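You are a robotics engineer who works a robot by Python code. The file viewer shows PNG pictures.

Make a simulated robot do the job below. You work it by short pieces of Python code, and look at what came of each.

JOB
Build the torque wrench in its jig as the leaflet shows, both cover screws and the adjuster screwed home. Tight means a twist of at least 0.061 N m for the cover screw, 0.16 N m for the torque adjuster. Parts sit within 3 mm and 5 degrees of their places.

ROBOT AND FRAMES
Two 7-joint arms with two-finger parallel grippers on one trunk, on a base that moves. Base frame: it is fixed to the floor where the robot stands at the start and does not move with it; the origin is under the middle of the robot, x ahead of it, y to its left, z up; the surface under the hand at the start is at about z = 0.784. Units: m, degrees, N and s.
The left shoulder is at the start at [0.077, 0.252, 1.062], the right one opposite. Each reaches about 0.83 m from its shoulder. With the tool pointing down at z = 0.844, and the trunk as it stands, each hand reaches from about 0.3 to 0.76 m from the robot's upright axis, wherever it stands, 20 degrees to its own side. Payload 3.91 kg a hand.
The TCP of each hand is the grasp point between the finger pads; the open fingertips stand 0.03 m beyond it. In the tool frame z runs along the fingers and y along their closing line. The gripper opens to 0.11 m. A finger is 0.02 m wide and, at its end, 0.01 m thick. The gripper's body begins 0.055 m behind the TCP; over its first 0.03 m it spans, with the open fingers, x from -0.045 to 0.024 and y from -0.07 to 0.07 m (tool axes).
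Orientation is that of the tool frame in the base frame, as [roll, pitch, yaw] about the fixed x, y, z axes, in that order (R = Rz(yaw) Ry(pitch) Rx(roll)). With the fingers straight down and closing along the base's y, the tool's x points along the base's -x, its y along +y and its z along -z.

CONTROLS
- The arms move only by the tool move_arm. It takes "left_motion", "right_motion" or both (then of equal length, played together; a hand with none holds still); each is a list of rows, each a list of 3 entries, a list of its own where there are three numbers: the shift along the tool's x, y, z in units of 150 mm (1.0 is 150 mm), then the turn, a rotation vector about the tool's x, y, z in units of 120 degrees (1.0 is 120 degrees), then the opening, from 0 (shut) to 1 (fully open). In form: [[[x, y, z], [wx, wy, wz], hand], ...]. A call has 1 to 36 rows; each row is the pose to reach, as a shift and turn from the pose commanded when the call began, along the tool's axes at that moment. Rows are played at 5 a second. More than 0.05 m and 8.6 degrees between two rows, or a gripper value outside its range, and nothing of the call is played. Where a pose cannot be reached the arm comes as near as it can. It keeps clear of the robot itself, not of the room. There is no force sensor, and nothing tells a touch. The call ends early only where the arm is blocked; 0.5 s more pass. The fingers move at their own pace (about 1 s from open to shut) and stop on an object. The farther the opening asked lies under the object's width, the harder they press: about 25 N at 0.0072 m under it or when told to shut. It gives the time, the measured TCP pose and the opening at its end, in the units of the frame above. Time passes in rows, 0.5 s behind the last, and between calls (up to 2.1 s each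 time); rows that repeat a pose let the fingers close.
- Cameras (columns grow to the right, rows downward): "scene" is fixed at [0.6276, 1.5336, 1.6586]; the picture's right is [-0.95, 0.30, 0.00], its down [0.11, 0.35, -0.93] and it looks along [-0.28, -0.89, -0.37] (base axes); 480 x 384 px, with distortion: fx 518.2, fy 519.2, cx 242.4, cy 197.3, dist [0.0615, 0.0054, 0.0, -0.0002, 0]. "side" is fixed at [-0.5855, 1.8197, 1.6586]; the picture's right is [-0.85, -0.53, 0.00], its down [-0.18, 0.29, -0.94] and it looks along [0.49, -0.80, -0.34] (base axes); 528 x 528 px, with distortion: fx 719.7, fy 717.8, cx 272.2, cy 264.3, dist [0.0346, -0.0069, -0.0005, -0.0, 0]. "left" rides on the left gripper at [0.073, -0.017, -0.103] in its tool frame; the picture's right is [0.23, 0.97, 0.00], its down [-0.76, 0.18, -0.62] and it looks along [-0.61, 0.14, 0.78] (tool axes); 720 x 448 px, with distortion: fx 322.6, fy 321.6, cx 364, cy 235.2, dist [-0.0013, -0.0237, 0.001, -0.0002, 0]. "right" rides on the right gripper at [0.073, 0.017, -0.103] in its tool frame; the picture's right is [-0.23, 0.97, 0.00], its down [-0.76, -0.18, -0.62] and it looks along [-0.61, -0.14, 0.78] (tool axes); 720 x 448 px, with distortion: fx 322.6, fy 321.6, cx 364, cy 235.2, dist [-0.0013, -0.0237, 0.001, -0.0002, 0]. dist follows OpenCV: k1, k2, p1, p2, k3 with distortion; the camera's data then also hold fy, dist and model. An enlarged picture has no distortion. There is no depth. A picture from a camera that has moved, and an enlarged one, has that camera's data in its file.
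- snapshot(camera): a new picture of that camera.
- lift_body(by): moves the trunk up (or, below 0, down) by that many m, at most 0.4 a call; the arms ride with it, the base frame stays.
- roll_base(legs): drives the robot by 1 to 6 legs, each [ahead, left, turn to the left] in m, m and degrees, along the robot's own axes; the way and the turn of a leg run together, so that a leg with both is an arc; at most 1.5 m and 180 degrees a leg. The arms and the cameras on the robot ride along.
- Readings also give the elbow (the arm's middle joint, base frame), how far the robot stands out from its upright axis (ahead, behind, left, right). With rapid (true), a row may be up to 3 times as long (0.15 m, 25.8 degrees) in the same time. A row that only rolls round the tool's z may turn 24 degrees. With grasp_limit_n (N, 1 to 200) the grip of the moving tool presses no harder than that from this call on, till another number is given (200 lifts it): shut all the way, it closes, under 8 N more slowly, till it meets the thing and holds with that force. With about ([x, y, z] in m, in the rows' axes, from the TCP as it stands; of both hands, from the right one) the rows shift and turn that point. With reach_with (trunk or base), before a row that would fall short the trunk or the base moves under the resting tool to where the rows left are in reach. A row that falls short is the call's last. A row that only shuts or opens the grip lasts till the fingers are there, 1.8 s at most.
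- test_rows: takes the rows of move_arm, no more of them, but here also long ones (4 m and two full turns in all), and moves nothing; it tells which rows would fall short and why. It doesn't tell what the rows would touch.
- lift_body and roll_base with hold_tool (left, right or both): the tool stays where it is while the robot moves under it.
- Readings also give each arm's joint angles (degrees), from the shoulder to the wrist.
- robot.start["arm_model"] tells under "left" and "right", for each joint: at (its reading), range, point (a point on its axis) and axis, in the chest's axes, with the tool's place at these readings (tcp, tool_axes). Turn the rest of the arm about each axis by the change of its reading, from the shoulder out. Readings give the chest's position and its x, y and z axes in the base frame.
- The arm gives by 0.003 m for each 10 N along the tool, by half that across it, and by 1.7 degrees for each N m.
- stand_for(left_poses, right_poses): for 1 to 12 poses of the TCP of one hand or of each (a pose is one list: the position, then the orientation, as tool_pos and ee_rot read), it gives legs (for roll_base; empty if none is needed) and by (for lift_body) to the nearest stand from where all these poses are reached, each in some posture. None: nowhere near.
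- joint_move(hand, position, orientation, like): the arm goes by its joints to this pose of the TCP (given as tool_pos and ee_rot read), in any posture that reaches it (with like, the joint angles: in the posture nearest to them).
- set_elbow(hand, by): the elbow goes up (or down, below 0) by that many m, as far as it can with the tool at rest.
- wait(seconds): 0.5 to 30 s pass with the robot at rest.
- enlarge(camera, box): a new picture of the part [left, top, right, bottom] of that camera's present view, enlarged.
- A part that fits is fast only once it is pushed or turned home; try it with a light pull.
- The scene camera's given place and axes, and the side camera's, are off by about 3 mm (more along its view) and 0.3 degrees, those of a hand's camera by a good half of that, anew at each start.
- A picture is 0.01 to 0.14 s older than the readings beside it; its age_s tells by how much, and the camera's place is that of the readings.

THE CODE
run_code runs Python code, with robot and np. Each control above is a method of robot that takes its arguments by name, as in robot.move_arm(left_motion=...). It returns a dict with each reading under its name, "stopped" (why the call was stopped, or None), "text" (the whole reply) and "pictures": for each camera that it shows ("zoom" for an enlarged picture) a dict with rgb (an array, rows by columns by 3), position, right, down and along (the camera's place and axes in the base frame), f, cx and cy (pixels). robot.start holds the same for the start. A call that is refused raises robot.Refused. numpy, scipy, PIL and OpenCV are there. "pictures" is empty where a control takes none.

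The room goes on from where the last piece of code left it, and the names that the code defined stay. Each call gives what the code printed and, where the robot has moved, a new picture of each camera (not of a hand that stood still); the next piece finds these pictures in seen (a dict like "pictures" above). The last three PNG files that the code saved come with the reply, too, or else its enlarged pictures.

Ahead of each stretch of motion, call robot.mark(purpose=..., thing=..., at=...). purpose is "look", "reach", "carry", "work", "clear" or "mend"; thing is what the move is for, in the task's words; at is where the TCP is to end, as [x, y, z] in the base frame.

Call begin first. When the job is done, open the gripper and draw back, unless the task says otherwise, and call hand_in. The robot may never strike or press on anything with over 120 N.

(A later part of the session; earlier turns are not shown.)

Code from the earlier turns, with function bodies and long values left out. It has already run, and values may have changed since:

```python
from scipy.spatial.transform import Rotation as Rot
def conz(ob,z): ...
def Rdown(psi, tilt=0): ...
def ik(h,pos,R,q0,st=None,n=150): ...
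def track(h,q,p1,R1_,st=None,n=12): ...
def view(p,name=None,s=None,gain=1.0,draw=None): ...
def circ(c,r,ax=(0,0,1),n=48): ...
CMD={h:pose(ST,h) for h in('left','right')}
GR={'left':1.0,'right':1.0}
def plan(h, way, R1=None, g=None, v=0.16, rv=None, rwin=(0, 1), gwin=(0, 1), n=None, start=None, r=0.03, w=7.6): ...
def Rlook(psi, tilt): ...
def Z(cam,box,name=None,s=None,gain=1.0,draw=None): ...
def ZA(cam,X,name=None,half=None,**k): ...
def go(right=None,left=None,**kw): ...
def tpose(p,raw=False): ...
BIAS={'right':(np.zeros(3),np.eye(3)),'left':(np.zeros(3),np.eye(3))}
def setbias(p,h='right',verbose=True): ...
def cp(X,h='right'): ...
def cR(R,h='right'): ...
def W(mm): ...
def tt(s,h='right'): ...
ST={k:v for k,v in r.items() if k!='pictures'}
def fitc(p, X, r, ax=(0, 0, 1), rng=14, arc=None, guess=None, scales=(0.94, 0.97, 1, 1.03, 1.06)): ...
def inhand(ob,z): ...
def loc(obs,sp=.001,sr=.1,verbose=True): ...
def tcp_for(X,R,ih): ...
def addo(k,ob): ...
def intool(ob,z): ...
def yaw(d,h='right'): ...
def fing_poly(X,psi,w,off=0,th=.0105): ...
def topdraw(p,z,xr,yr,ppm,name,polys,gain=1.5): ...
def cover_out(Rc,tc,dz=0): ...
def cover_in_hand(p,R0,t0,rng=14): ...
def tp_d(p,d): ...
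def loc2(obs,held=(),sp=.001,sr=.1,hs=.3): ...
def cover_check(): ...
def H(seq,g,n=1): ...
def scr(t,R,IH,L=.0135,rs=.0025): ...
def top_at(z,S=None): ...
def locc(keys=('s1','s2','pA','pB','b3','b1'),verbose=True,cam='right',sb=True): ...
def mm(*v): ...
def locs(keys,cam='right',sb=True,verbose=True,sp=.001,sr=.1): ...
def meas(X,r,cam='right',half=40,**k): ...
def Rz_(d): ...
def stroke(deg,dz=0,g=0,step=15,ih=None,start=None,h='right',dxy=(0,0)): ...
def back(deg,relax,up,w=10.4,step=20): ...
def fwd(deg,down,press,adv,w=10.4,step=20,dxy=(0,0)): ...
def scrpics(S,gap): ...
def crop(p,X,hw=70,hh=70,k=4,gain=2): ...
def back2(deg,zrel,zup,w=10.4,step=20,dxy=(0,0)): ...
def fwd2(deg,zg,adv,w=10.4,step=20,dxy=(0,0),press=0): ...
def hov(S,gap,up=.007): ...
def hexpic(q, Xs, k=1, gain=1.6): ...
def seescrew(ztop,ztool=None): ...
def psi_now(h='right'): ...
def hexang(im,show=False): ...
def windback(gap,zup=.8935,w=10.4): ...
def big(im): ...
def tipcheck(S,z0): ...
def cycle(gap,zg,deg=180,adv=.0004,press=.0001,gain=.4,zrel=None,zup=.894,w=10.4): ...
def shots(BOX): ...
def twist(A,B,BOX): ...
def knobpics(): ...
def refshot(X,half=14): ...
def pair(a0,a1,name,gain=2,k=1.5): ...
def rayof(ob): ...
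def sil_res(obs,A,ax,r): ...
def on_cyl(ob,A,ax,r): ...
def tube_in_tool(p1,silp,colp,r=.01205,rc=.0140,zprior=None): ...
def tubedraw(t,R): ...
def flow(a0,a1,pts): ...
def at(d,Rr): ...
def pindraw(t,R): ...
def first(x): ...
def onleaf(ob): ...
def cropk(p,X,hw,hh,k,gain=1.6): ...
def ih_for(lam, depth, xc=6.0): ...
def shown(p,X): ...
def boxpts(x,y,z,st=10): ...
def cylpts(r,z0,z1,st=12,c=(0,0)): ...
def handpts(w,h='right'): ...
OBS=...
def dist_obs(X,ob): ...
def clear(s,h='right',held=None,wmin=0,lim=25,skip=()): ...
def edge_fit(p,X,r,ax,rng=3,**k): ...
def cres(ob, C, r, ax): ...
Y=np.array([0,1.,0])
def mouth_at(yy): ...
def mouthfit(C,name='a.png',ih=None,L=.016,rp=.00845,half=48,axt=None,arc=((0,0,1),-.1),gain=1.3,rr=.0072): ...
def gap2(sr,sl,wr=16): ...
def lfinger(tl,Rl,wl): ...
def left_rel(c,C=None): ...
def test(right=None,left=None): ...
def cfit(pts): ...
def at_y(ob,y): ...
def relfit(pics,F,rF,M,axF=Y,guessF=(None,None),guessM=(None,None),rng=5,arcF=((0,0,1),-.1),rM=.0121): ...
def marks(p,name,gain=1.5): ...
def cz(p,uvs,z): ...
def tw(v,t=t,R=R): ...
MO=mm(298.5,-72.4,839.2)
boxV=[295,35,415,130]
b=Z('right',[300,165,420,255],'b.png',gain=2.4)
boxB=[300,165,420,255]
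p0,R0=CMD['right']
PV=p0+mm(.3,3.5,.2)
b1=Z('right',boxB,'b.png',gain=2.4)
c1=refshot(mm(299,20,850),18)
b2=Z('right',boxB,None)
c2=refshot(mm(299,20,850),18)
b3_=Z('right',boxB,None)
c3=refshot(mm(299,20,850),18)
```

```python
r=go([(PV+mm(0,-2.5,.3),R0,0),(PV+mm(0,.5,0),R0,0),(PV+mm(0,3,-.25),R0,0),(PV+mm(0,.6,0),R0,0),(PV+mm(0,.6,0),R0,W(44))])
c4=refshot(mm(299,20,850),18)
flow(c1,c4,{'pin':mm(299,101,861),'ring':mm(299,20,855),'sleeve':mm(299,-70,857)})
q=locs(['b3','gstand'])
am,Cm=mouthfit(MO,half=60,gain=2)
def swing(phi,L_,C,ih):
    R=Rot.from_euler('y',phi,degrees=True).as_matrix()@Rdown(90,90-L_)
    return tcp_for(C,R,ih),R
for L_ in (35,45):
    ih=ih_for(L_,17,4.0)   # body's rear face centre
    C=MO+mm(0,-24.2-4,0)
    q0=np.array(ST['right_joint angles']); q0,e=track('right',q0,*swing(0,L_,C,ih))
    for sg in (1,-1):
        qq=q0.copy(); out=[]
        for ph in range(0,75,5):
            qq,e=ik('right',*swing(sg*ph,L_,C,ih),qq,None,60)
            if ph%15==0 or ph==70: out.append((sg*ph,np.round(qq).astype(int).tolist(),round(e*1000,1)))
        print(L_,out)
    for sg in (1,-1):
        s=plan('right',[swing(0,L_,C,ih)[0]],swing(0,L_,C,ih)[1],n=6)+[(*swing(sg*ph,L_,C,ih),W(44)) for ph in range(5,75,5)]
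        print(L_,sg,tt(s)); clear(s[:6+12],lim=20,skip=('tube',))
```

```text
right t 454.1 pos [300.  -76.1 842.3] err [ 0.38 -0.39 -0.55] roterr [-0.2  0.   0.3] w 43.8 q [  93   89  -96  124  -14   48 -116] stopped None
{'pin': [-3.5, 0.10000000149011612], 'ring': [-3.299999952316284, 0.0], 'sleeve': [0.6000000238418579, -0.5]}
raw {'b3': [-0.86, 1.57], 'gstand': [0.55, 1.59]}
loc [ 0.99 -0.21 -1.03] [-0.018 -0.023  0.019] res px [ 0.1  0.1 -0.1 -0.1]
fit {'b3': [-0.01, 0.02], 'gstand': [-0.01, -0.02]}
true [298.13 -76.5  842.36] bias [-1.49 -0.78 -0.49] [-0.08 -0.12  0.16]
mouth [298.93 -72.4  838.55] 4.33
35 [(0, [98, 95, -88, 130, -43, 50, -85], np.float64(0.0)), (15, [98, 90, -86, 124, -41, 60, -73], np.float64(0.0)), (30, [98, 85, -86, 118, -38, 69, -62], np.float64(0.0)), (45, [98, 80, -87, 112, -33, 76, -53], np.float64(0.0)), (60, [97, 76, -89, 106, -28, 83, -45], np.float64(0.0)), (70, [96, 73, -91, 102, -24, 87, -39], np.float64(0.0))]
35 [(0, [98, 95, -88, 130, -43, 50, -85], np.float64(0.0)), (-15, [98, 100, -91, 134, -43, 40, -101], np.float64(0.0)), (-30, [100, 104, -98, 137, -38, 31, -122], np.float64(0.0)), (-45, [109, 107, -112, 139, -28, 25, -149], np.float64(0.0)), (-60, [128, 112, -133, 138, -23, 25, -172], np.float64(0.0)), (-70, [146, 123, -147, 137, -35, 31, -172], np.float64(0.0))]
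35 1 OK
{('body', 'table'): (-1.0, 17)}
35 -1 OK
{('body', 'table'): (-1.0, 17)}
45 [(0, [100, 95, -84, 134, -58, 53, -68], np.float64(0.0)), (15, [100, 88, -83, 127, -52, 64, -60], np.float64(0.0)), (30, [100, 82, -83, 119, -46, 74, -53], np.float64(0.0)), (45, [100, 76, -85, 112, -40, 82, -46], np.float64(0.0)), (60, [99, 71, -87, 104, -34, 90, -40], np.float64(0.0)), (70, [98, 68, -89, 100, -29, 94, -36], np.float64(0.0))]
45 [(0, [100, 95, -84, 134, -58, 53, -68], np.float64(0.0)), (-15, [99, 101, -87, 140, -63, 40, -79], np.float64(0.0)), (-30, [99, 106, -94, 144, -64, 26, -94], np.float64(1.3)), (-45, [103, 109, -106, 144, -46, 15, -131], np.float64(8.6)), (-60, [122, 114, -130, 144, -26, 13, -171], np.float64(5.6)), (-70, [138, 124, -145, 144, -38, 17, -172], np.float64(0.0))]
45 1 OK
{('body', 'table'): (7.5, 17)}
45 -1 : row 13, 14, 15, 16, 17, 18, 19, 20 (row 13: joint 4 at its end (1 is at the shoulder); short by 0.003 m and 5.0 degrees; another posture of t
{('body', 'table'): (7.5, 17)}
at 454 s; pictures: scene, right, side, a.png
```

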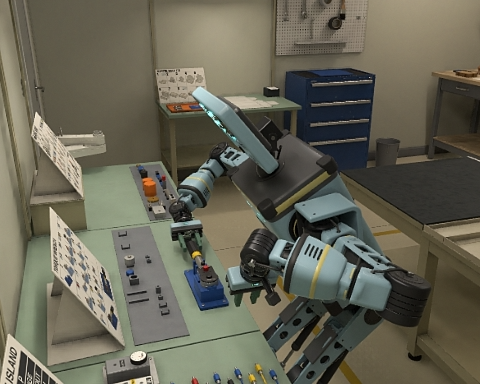

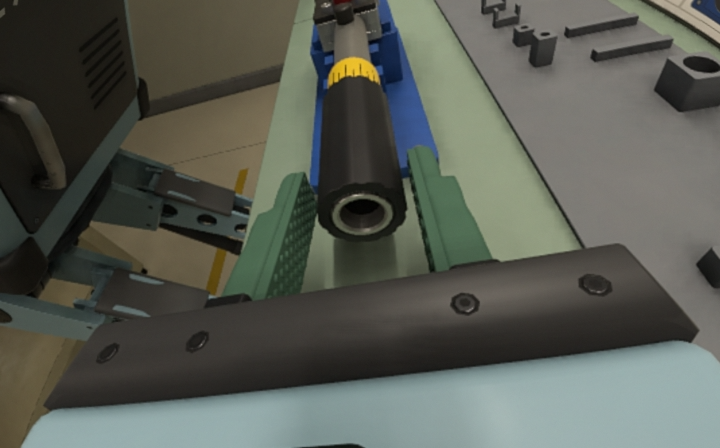

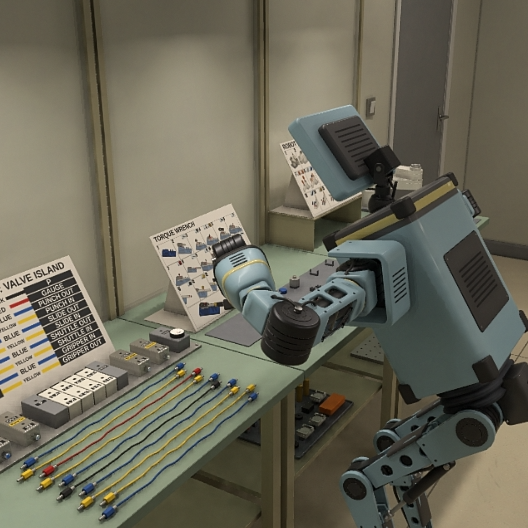

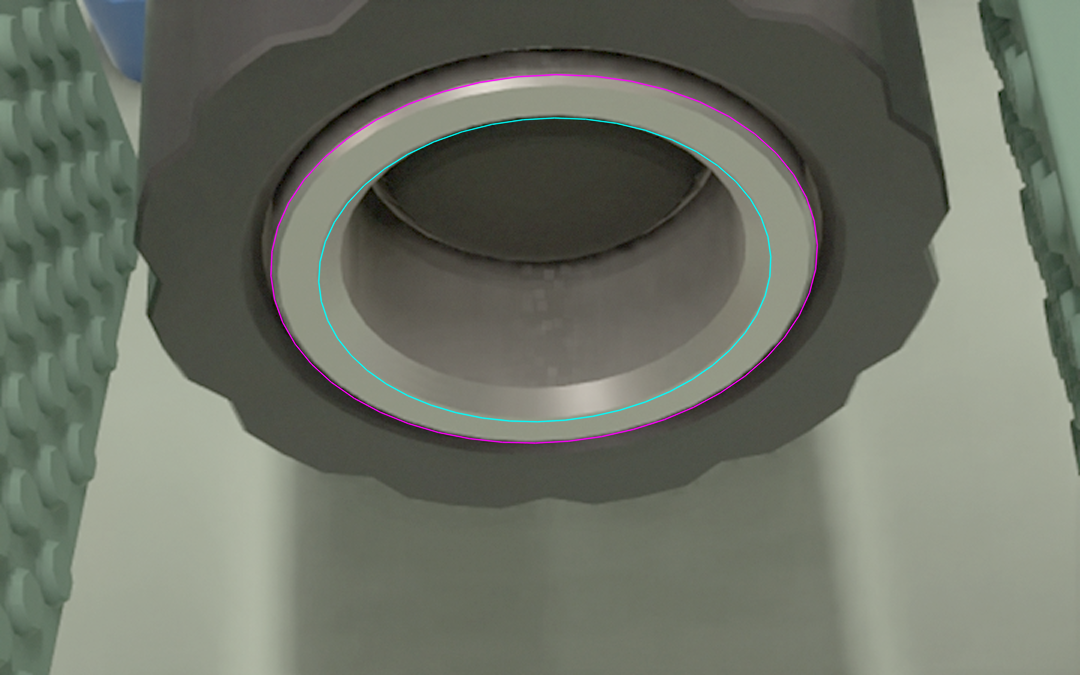

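```python
from PIL import Image
for c,nm in [('scene','a.png'),('side','b.png'),('right','c.png')]:
    r=robot.snapshot(camera=c); p=r['pictures'][c]
    Image.fromarray(p['rgb']).save(nm)
print(r['text'][:1500])
```

```text
taken
at 454 s; pictures: a.png, b.png, c.png
```

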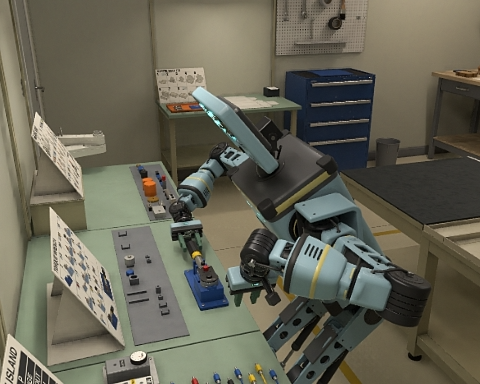

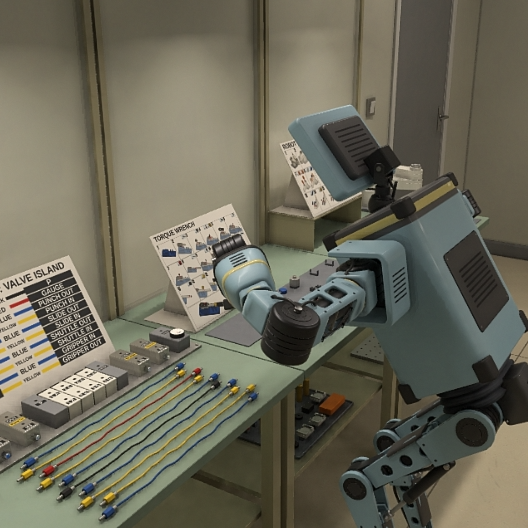

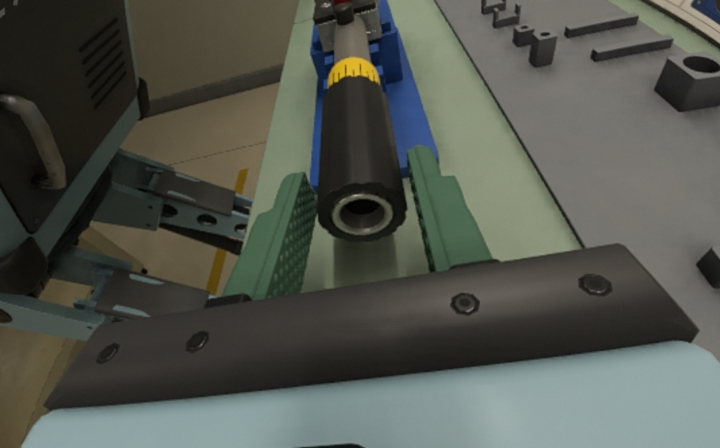

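```python
OBS['tube']=('box',280,317,-73,117,857)
LA=35; ihA=ih_for(LA,17,4); ADJ=mm(511,-90.9,816.7)
def qtrace(s,h='right',every=3):
    q=np.array(ST[h+'_joint angles'],float); out=[]
    for i,(p,R,g) in enumerate(s):
        q,e=track(h,q,p,R,n=3)
        if i%every==0 or i==len(s)-1: print(i,np.round(p*1000),np.round(q),np.round(e,4))
    return q
for psi in (110,120,130):
    RA=Rlook(psi,LA); T=tcp_for(ADJ,RA,ihA)
    s=plan('right',[mm(303,-92,885),mm(400,-100,925),T+mm(-8,8,60),T+mm(0,0,36)],R1=RA,g=W(52),rwin=(.08,.95),gwin=(0.05,.5),v=.16)
    print(psi,np.round(T*1000,1),len(s),tt(s)); clear(s,lim=30)
    s2=s+plan('right',[T],start=s[-1],v=.05); print(tt(s2)); clear(s2[-4:],lim=30)
    if psi==120: qtrace(s2)
```

```text
110 [506.1 -77.5 827. ] 20 OK
{('fing', 'tube'): (-0.4, 2), ('fing', 'adj'): (12.3, 19)}
OK
{('fing', 'adj'): (9.5, 3), ('fing', 'table'): (12.3, 3), ('fing', 'cap'): (29.1, 3)}
120 [503.9 -78.6 827. ] 20 OK
{('fing', 'tube'): (-0.3, 2), ('fing', 'adj'): (12.3, 19)}
OK
{('fing', 'adj'): (9.5, 3), ('fing', 'cap'): (24.5, 3), ('fing', 'table'): (12.3, 3)}
0 [300. -77. 846.] [  93.   89.  -95.  124.  -14.   48. -116.] 0.0
3 [310. -91. 883.] [ 99.  93. -88. 128. -29.  51. -97.] 0.0
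6 [350. -96. 904.] [107.  86. -79. 127. -55.  61. -70.] 0.0
9 [392. -98. 919.] [115.  74. -77. 124. -74.  77. -56.] 0.0
12 [435. -89. 911.] [120.  60. -81. 121. -91.  91. -50.] 0.0
15 [476. -77. 895.] [ 123.   46.  -90.  116. -106.  102.  -49.] 0.0
18 [503. -77. 866.] [ 123.   39.  -98.  111. -118.  106.  -50.] 0.0
21 [504. -79. 854.] [ 122.   38.  -99.  110. -120.  105.  -50.] 0.0
24 [504. -79. 829.] [ 120.   38. -100.  109. -122.  103.  -49.] 0.0
25 [504. -79. 827.] [ 119.   38. -100.  109. -122.  103.  -48.] 0.0
130 [501.9 -80.  827. ] 20 OK
{('fing', 'tube'): (-0.3, 2), ('fing', 'adj'): (12.3, 19)}
OK
{('fing', 'adj'): (9.4, 0), ('fing', 'cap'): (19.5, 3), ('fing', 'table'): (12.3, 3)}
at 454 s; pictures: scene, side
```

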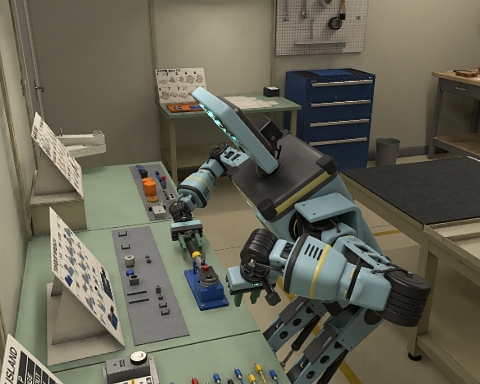

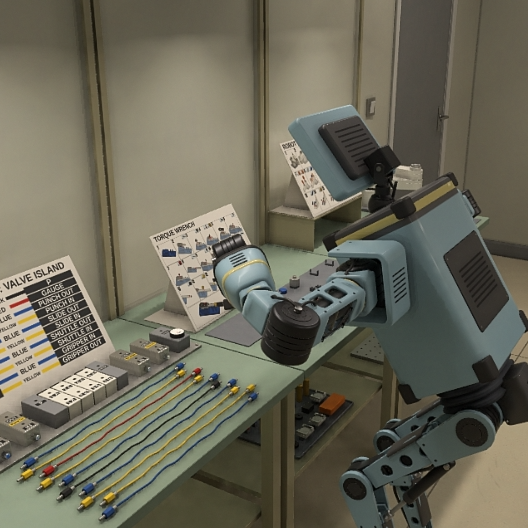

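```python
RA=Rlook(120,LA); T=tcp_for(ADJ,RA,ihA)
s=plan('right',[mm(299.4,-112,880),mm(400,-105,925),T+mm(-8,8,60),T+mm(0,0,36)],R1=RA,g=W(52),rwin=(.14,.97),gwin=(0.0,.15),v=.16,r=.02)
print(len(s),tt(s)); clear(s,lim=30)
for p,R,g in s[:6]: print(np.round(p*1000,1),round(g*110,1))
```

```text
21 OK
{('fing', 'tube'): (2.5, 0), ('fing', 'adj'): (12.3, 20)}
[299.6 -78.4 845.6] 44.7
[299.6 -86.3 853.7] 46.8
[299.5 -96.8 864.5] 49.6
[ 302.  -106.4  875.6] 52.0
[ 312.3 -110.7  885.4] 52.0
[ 325.9 -110.2  891.9] 52.0
at 454 s; pictures: scene, side
```

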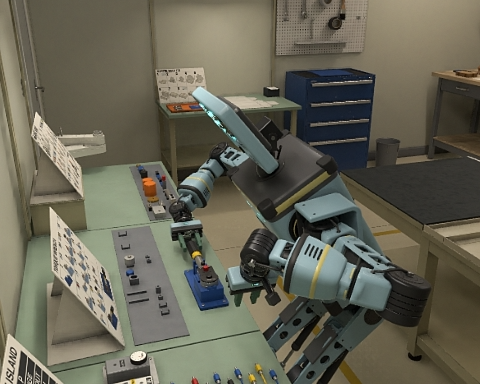

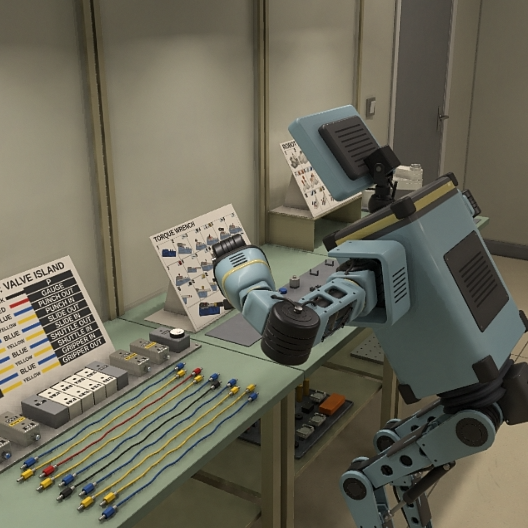

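```python
robot.mark(purpose='reach',thing='torque adjuster',at=[round(float(v),4) for v in T])
r=go(s)
p=ZA('right',ADJ+mm(0,0,-8),'a.png',half=70,gain=1.3,draw=[circ(ADJ,.0165),circ(ADJ+mm(0,0,7.6),.006),circ(ADJ-mm(0,0,24.2),.0165)])
view(p,'b.png',gain=1.3)
```

```text
right t 458.6 pos [503.4 -79.6 863.4] err [-0.49 -1.01  0.42] roterr [-0.17  0.09 -0.11] w 52.1 q [ 126   38 -103  110 -117  103  -48] stopped None
at 459 s; pictures: scene, right, side, a.png, b.png
```

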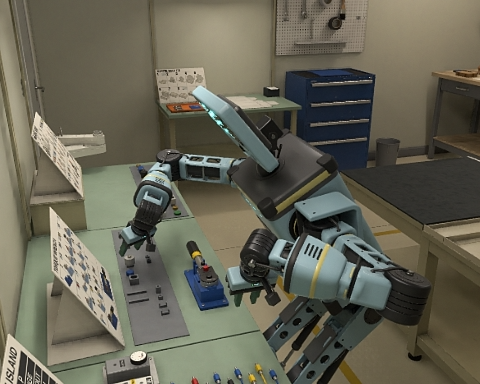

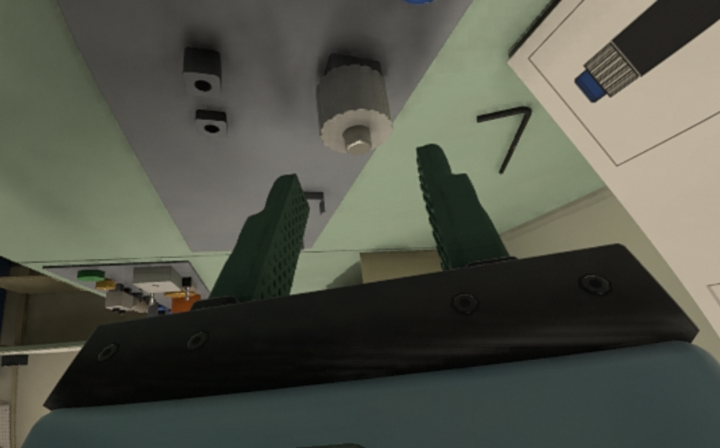

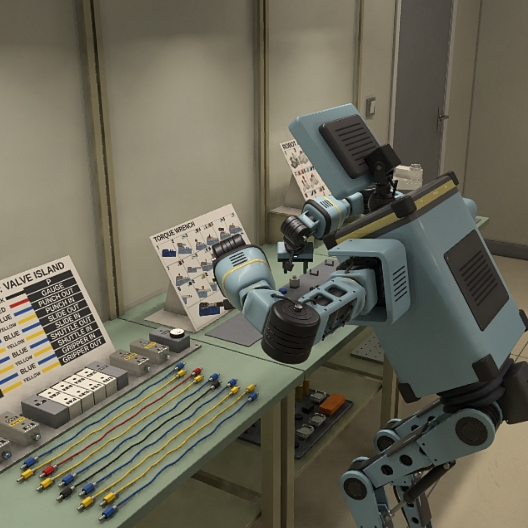

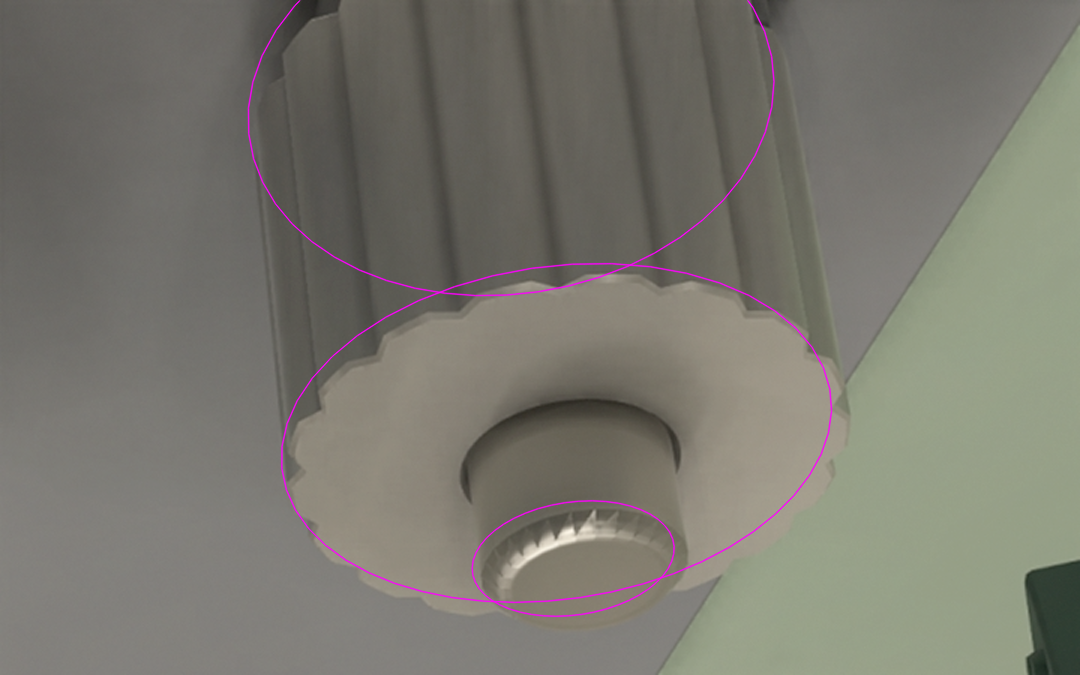

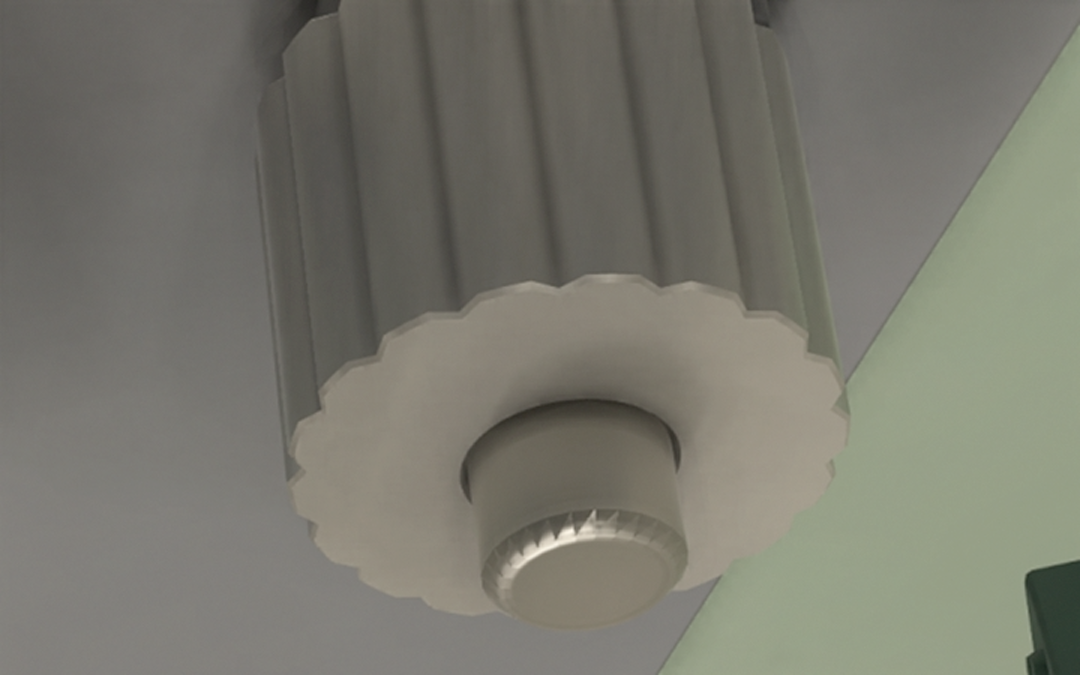

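```python
pA1=Z('right',[270,40,440,160],'a.png',gain=1.5)
pL=Z('right',[520,0,720,125],'b.png',gain=1.2)
pS=ZA('scene',ADJ+mm(0,0,-8),'c.png',half=30,gain=1.3,draw=[circ(ADJ,.0165),circ(ADJ+mm(0,0,7.6),.006),circ(ADJ-mm(0,0,24.2),.0165)])
```

```text
at 459 s; pictures: a.png, b.png, c.png
```

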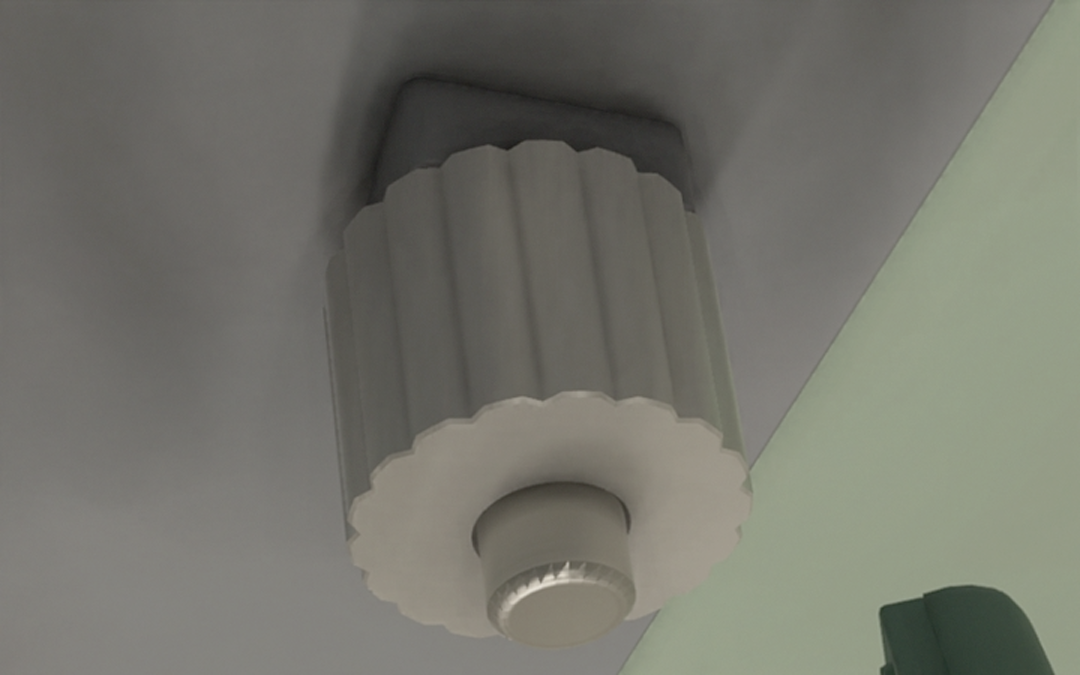

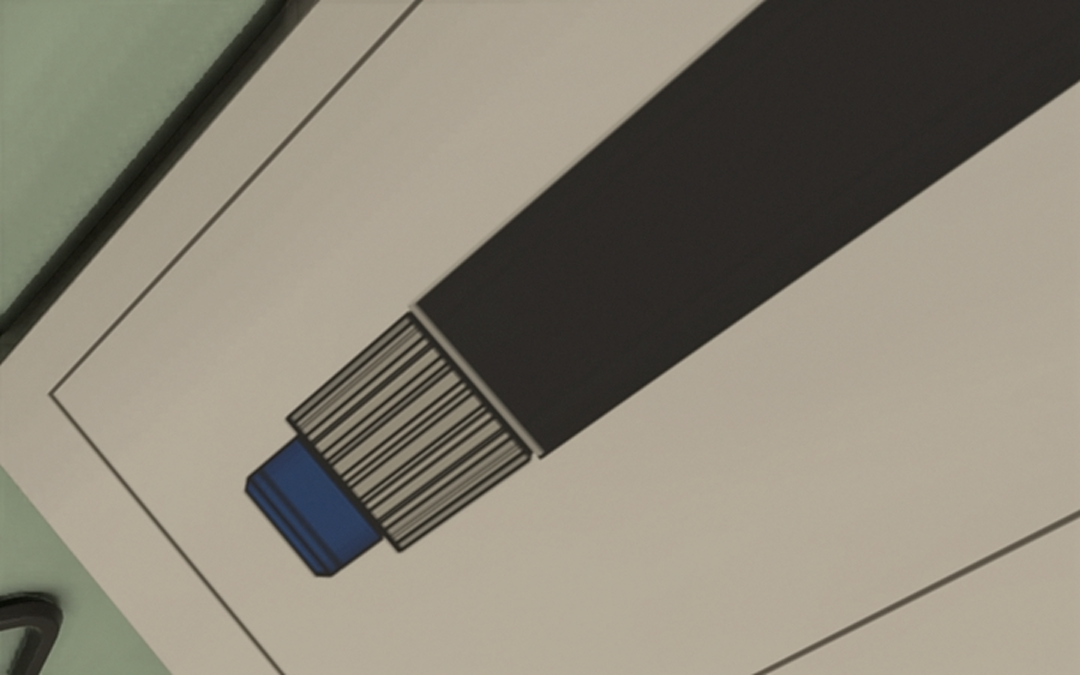

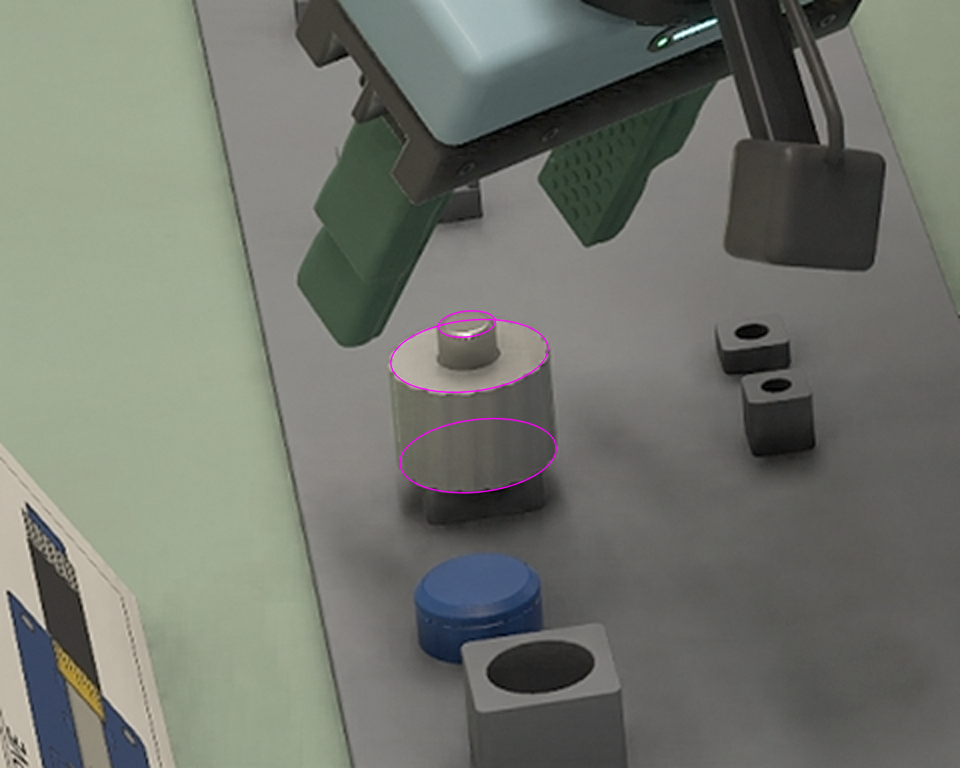

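```python
print(ST['clock'],ST['right_tool_pos'],np.round(CMD['right'][0]*1000,1),GR)
# crest points of the top rim, as shown in pA1
top=[(352,515),(373,468),(425,428),(505,399),(585,392),(655,399),(710,423),(741,460),(751,500),(741,541),(371,590),(410,622),(470,636),(352,555)]
bot=[(328,258),(352,213),(403,175),(470,148),(545,139),(612,150),(662,176)]
for z in (.8157,.8167,.8177):
    print('top',z,cz(pA1,top,z))
for z in (.7915,.7925,.7935):
    print('bot',z,cz(pA1,bot,z))
ob=fitc(pA1,ADJ+mm(.6,-.3,6.6),.0063,rng=10,scales=(.94,.97,1,1.03,1.06)); print(pA1['lastfit'],np.round(conz(ob,.8233)*1000,2))
t,R=tpose(pA1); print('tool',np.round(t*1000,2),np.round((t-CMD['right'][0])*1000,2))
```

```text
458.6 [0.5034, -0.0796, 0.8634] [503.9 -78.6 863. ] {'left': 0.2727272727272727, 'right': np.float64(0.4727272727272727)}
top 0.8157 (array([512.7421, -93.5611]), np.float64(17.303068595550332))
top 0.8167 (array([512.181 , -92.2078]), np.float64(17.110207862715825))
top 0.8177 (array([511.6199, -90.8544]), np.float64(16.917347129887272))
bot 0.7915 (array([512.8018, -93.9514]), np.float64(17.513133436032405))
bot 0.7925 (array([512.3594, -92.8822]), np.float64(17.359398803123117))
bot 0.7935 (array([511.917 , -91.8129]), np.float64(17.205664170223077))
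(2.27, 6.11, array([ 2.8, 10.1])) [512.65 -93.29 823.3 ]
tool [503.19 -80.16 863.89] [-0.7  -1.57  0.92]
at 459 s; pictures: none, as the robot has not moved
```

```python
setbias(pA1)
ADJ=mm(511.9,-91.5,817.2)
T=cp(tcp_for(ADJ,RA,ihA)); Rg=cR(RA)
s=plan('right',[T],R1=Rg,g=W(42),gwin=(.4,1),v=.06)
s=H(s,W(38),1); s=H(s,0,1)
clear(s[:-1],lim=15)
r=go(s)
pA2=Z('right',[270,90,450,230],'a.png',gain=1.5)
```

```text
true [503.19 -80.16 863.89] bias [-0.7  -1.57  0.92] [-0.16  0.14 -0.12]
{('fing', 'adj'): (0.5, 6), ('fing', 'table'): (11.7, 5)}
right t 461.0 pos [505.6 -78.4 826.4] err [ 0.1  -0.78 -0.16] roterr [-0.03  0.12 -0.36] w 33.4 q [ 122   37 -104  108 -120  100  -47] stopped None
at 461 s; pictures: scene, right, side, a.png
```

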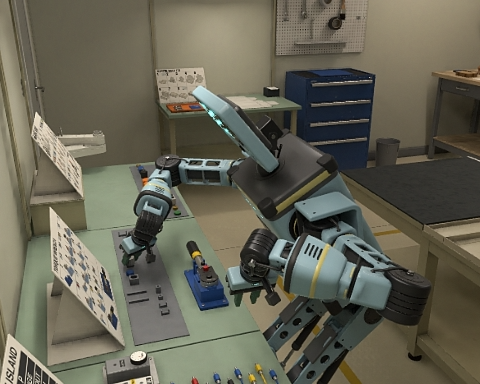

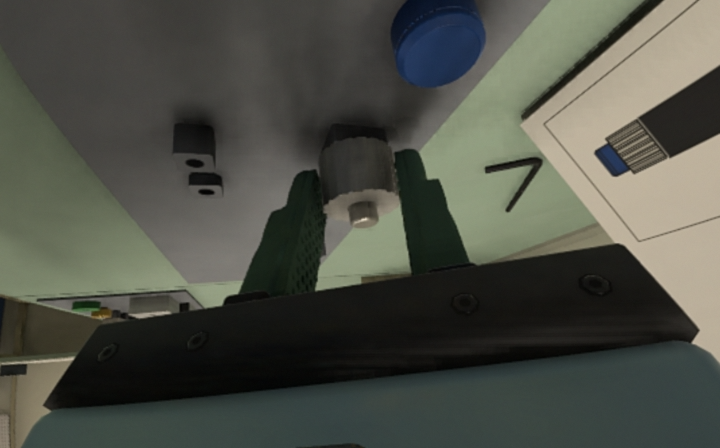

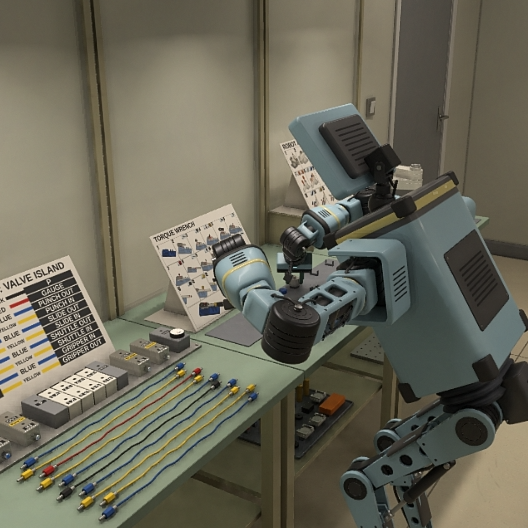

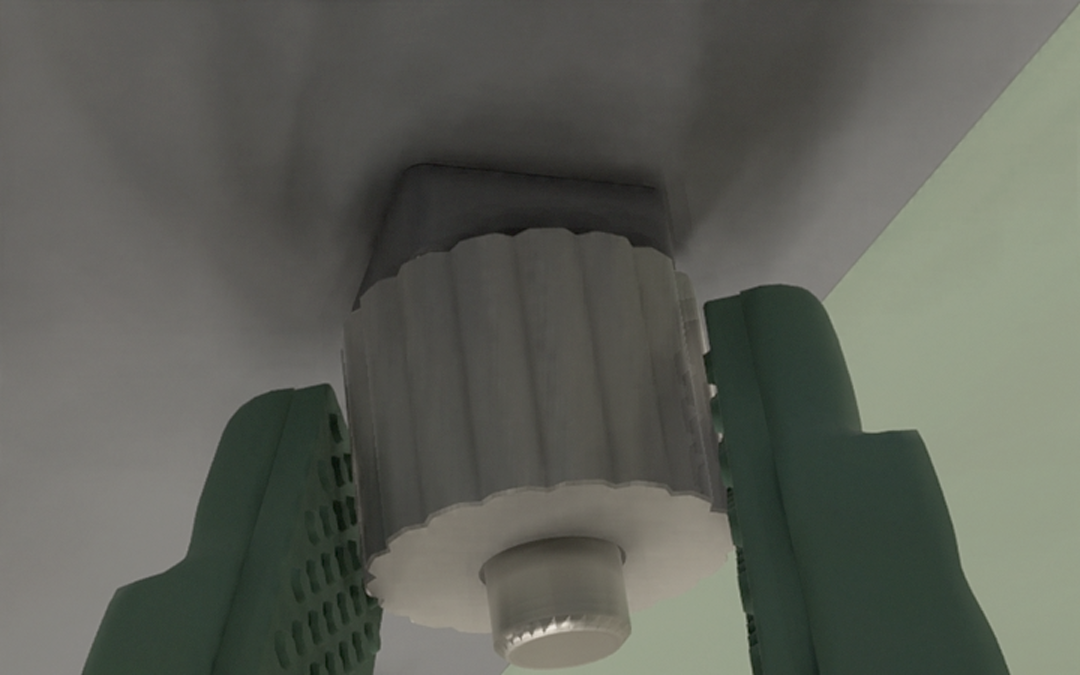

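```python
t,R=tpose(pA2); print('tool',np.round(t*1000,2),np.round((t-CMD['right'][0])*1000,2))
top=[(368,562),(400,533),(450,507),(510,489),(580,481),(645,482),(700,495),(726,513),(370,592),(400,617),(450,630)]
bot=[(345,320),(372,288),(418,258),(478,235),(545,228),(605,233),(652,250),(684,273)]
for z in (.8162,.8172,.8182): print('top',z,cz(pA2,top,z))
for z in (.7925,.7935,.7945): print('bot',z,cz(pA2,bot,z))
X=t+R@ihA; ax=R@np.array([np.sin(np.radians(LA)),0,np.cos(np.radians(LA))]); print(np.round(X*1000,2),ax)
view(pA2,'a.png',gain=1.5,draw=[circ(X,.017,ax),circ(X+ax*.024,.017,ax),circ(X-ax*.0066,.0062,ax),circ(X,.0065,ax)])
pC1=Z('right',[365,0,515,100],'b.png',gain=1.6)
pS=ZA('scene',ADJ+mm(0,20,-8),'c.png',half=30,gain=1.3,draw=[circ(X,.017,ax),circ(X+ax*.024,.017,ax)])
```

```text
tool [505.07 -77.52 828.52] [-0.42  0.09  1.95]
top 0.8162 (array([513.8618, -94.2436]), np.float64(17.442084042642648))
top 0.8172 (array([512.9523, -91.965 ]), np.float64(17.122617920262204))
top 0.8182 (array([512.0428, -89.6864]), np.float64(16.803151797883256))
bot 0.7925 (array([513.3926, -93.0194]), np.float64(17.170427435679752))
bot 0.7935 (array([512.7644, -91.4462]), np.float64(16.951130457159135))
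bot 0.7945 (array([512.1362, -89.8729]), np.float64(16.73183347863925))
[512.15 -89.8  818.17] [-0.0001  0.0052 -1.    ]
at 461 s; pictures: a.png, b.png, c.png
```

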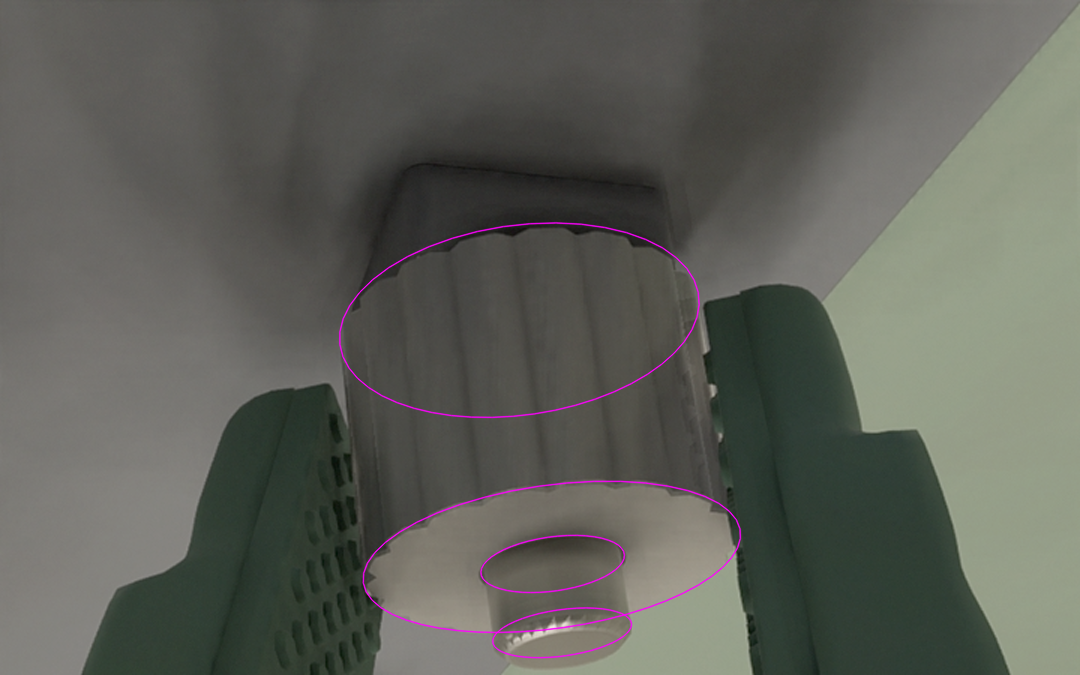

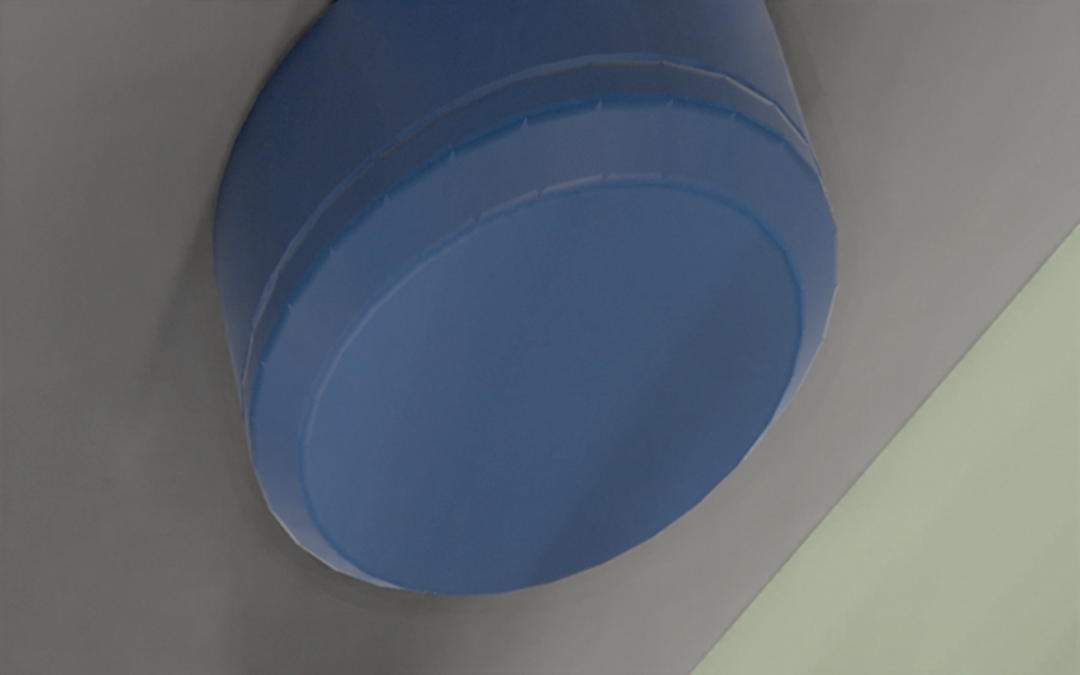

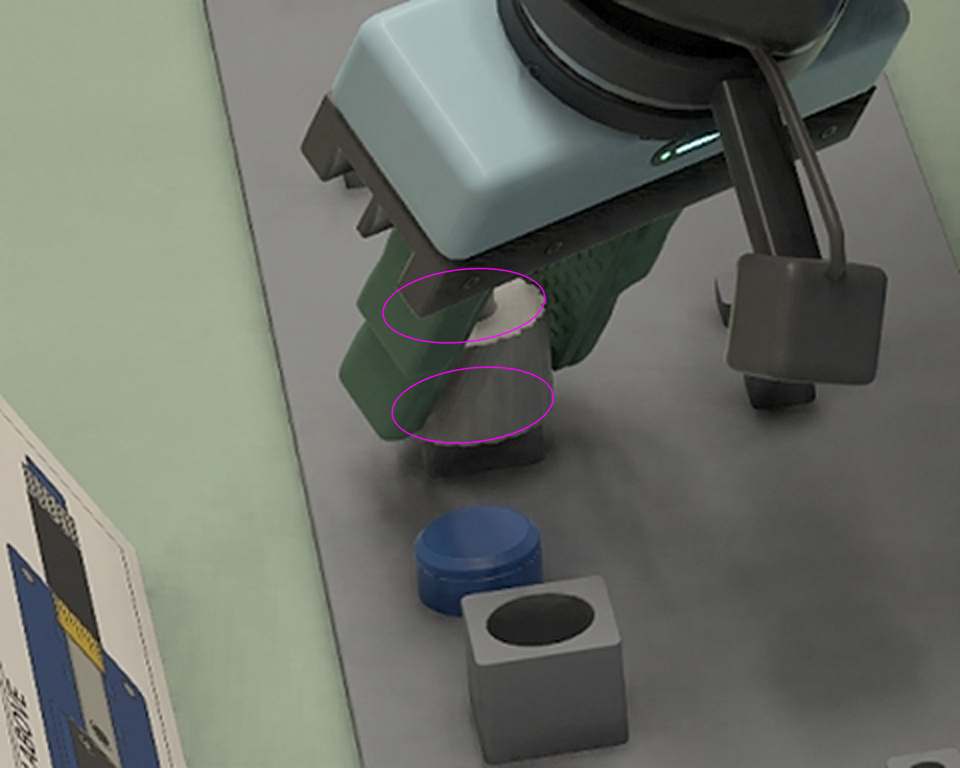

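```python
aT=np.array([np.sin(np.radians(LA)),0,np.cos(np.radians(LA))]); uT=np.array([np.cos(np.radians(LA)),0,-np.sin(np.radians(LA))])
def heldpts(ih,a,segs):
    u=np.cross([0,1,0],a); out=[]
    for r_,z0,z1 in segs:
        for P in cylpts(r_,z0,z1,6): out.append(ih*1000+P[0]*u+P[1]*np.array([0,1,0])+P[2]*a)
    return np.array(out)
HA=heldpts(ihA,aT,[(17,0,23.7),(8.6,23.7,33.3),(6.2,-7.6,0)])
BIAS['right']=(mm(-.7,-.9,.1),np.eye(3))
MO=mm(298.9,-72.4,838.9)
C0=MO+mm(0,-40.3,0)
Pp,Rp=swing(-40,LA,C0,ihA)
T0=CMD['right'][0]
s1=plan('right',[T0+mm(0,0,40),mm(420,-130,890),cp(Pp)+mm(8,-22,14),cp(Pp)],R1=cR(Rp),rwin=(.12,.9),v=.14,r=.02)
print(len(s1),tt(s1)); clear(s1,held=HA,wmin=33.4,lim=30,skip=('adj',))
q=qtrace(s1)
for p,R,g in s1[:5]: print(np.round((p+R@ihA)*1000,1),np.round(R@aT,3))
sw=[(*swing(ph,LA,MO+mm(0,-30,0),ihA),0) for ph in np.arange(-45,61,7.5)]
for x in sw:
    q,e=track('right',q,x[0],x[1],n=3); print(np.round(x[0]*1000),np.round(q),round(e,4),end=' '); clear([x],wmin=44,lim=30,skip=('adj','tube'))
```

```text
18 OK
{('fing', 'cap'): (27.3, 0), ('fing', 'table'): (16.2, 0), ('held', 'cap'): (28.7, 0), ('held', 'table'): (3.4, 0), ('held', 'tube'): (5.5, 17), ('body', 'table'): (16.6, 17), ('fing', 'tube'): (18.4, 17)}
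0 [505. -78. 831.] [ 122.   37. -104.  109. -120.  101.  -47.] 0.0
3 [490. -87. 871.] [ 125.   45.  -99.  116. -115.   98.  -49.] 0.0
6 [ 445. -114.  883.] [ 124.   65.  -93.  128. -109.   81.  -53.] 0.0
9 [ 397. -133.  885.] [120.  85. -91. 135. -96.  58. -65.] 0.0
12 [ 345. -139.  874.] [115. 101. -98. 136. -70.  37. -94.] 0.0
15 [ 296. -136.  859.] [ 121.  110. -117.  135.  -38.   35. -132.] 0.0
17 [ 290. -122.  850.] [ 120.  109. -119.  137.  -39.   31. -133.] 0.0
[512.7 -89.9 820.7] [ 0.002  0.003 -1.   ]
[512.7 -89.9 834. ] [ 0.002  0.003 -1.   ]
[509.3 -91.8 851. ] [ 0.003  0.013 -1.   ]
[497.2 -98.  859.1] [ 0.013  0.138 -0.99 ]
[ 482.7 -105.4  862. ] [ 0.021  0.261 -0.965]
[ 289. -113.  849.] [ 123.  109. -124.  138.  -38.   28. -140.] 0.0 {('fing', 'table'): (23.5, 0), ('body', 'table'): (11.7, 0)}
[ 290. -113.  850.] [ 118.  107. -117.  138.  -41.   30. -128.] 0.0 {('fing', 'table'): (25.7, 0), ('body', 'table'): (19.5, 0)}
[ 292. -113.  851.] [ 115.  105. -111.  137.  -44.   33. -117.] 0.0 {('fing', 'table'): (28.5, 0), ('body', 'table'): (28.3, 0)}
[ 293. -113.  852.] [ 114.  103. -108.  135.  -46.   37. -107.] 0.0 {}
[ 295. -113.  853.] [ 113.  100. -105.  134.  -46.   42.  -98.] 0.0 {}
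[ 297. -113.  853.] [ 113.   98. -103.  131.  -46.   47.  -91.] 0.0 {}
[ 299. -113.  853.] [ 113.   95. -102.  129.  -45.   51.  -84.] 0.0 {}
[ 301. -113.  853.] [ 113.   93. -102.  126.  -43.   56.  -78.] 0.0 {}
[ 303. -113.  853.] [ 113.   90. -101.  124.  -41.   60.  -73.] 0.0 {}
[ 304. -113.  852.] [ 113.   87. -102.  121.  -39.   64.  -69.] 0.0 {}
[ 306. -113.  851.] [ 112.   85. -102.  117.  -37.   68.  -64.] 0.0 {('fing', 'table'): (28.5, 0), ('body', 'table'): (27.6, 0)}
[ 308. -113.  850.] [ 112.   82. -103.  114.  -34.   71.  -60.] 0.0 {('fing', 'table'): (25.7, 0), ('body', 'table'): (19.3, 0)}
[ 309. -113.  849.] [ 112.   80. -103.  111.  -31.   75.  -56.] 0.0 {('fing', 'table'): (23.5, 0), ('body', 'table'): (11.7, 0)}
[ 310. -113.  848.] [ 111.   77. -104.  108.  -28.   78.  -52.] 0.0 {('fing', 'table'): (21.7, 0), ('body', 'table'): (4.8, 0)}
[ 311. -113.  846.] [ 110.   75. -105.  105.  -25.   81.  -49.] 0.0 {('fing', 'table'): (20.6, 0), ('body', 'table'): (-1.3, 0)}
at 461 s; pictures: scene, side
```

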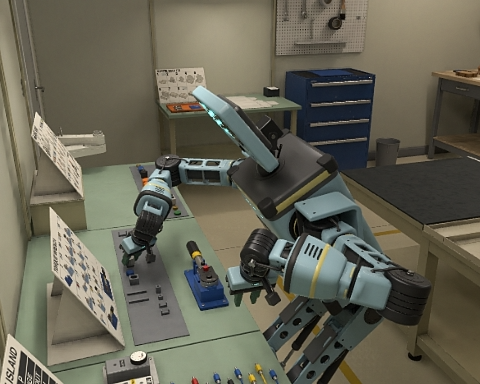

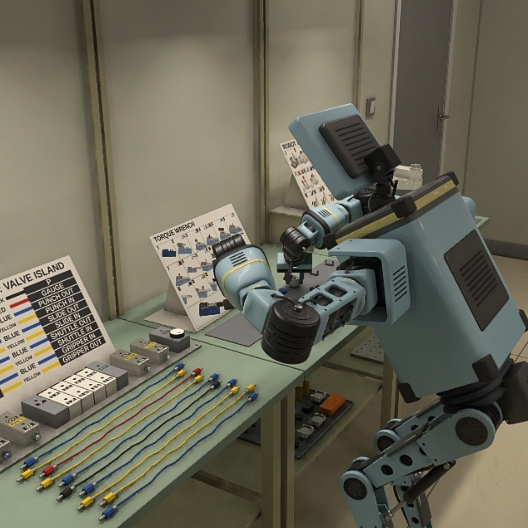

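```python
print([j['range'] for j in robot.start['arm_model']['right']['joints']] if 'joints' in robot.start['arm_model']['right'] else robot.start['arm_model']['right'])
s0=[(T0+mm(0,0,2.5),CMD['right'][1],0),(T0+mm(0,0,8),CMD['right'][1],0)]
s1=s0+plan('right',[T0+mm(0,0,45),mm(420,-130,890),cp(Pp)+mm(8,-22,14),cp(Pp)],R1=cR(Rp),rwin=(.1,.9),v=.14,r=.02,start=s0[-1])
robot.mark(purpose='carry',thing='torque adjuster',at=[round(float(v),4) for v in Pp+mm(0,12,0)])
r=go(s1)
def adjdraw(X,ax,Ls=.008):
    return [(circ(X,.01685,ax),(0,255,0)),(circ(X+ax*.0237,.01685,ax),(0,255,0)),(circ(X+ax*(.0237+Ls),.0085,ax),(0,255,0)),(circ(X,.0065,ax),(0,255,0))]
p=ZA('right',MO+mm(0,-15,0),None,half=75); t,R=tpose(p); X=t+R@ihA; ax=R@aT
print(np.round((t-CMD['right'][0])*1000,2),np.round(X*1000,2),ax)
view(p,'a.png',gain=1.5,draw=adjdraw(X,ax)+[circ(MO+mm(0,.4,0),.0121,Y),circ(MO+mm(0,.4,0),.0178,Y),(circ(MO,.01,Y),(0,255,255))]); view(p,'b.png',gain=1.5); pA3=p
pS3=ZA('scene',MO+mm(0,-10,0),'c.png',half=24,gain=1.4)
```

```text
{'at': [140.37, 37.65, -66.54, 111.15, -61.6, 115.16, -96.85], 'range': [[-66.0, 170.0], [-23.0, 147.0], [-147.0, 147.0], [2.0, 144.0], [-164.0, 164.0], [-115.0, 115.0], [-172.0, 172.0]], 'point': [[0.02, -0.182, 0.0], [0.02, -0.252, 0.0], [0.0704, -0.313, 0.0609], [0.1896, -0.4335, 0.2235], [0.191, -0.3545, 0.2892], [0.1628, -0.1669, 0.3768], [0.1921, -0.1669, 0.3303]], 'axis': [[0.0, -1.0, 0.0], [0.7702, 0.0, -0.6378], [0.505, -0.6109, 0.6098], [-0.8617, -0.3152, 0.3977], [-0.1349, 0.8978, 0.4193], [-0.8402, 0.1207, -0.5287], [0.5328, 0.0017, -0.8463]], 'slides': [False, False, False, False, False, False, False], 'tcp': [0.264, -0.1666, 0.216], 'tool_axes': [[-0.8463, 0.0015, -0.5327], [0.0003, 1.0, 0.0022], [0.5328, 0.0017, -0.8463]]}
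right t 465.2 pos [ 291.2 -121.1  850. ] err [0.74 0.98 0.31] roterr [-0.02 -0.08 -0.09] w 33.4 q [ 119  109 -116  137  -38   31 -133] stopped None
[ 0.15  0.62 -0.6 ] [ 299.75 -111.18  838.21] [-0.002   1.     -0.0009]
at 465 s; pictures: scene, right, side, a.png, b.png, c.png
```

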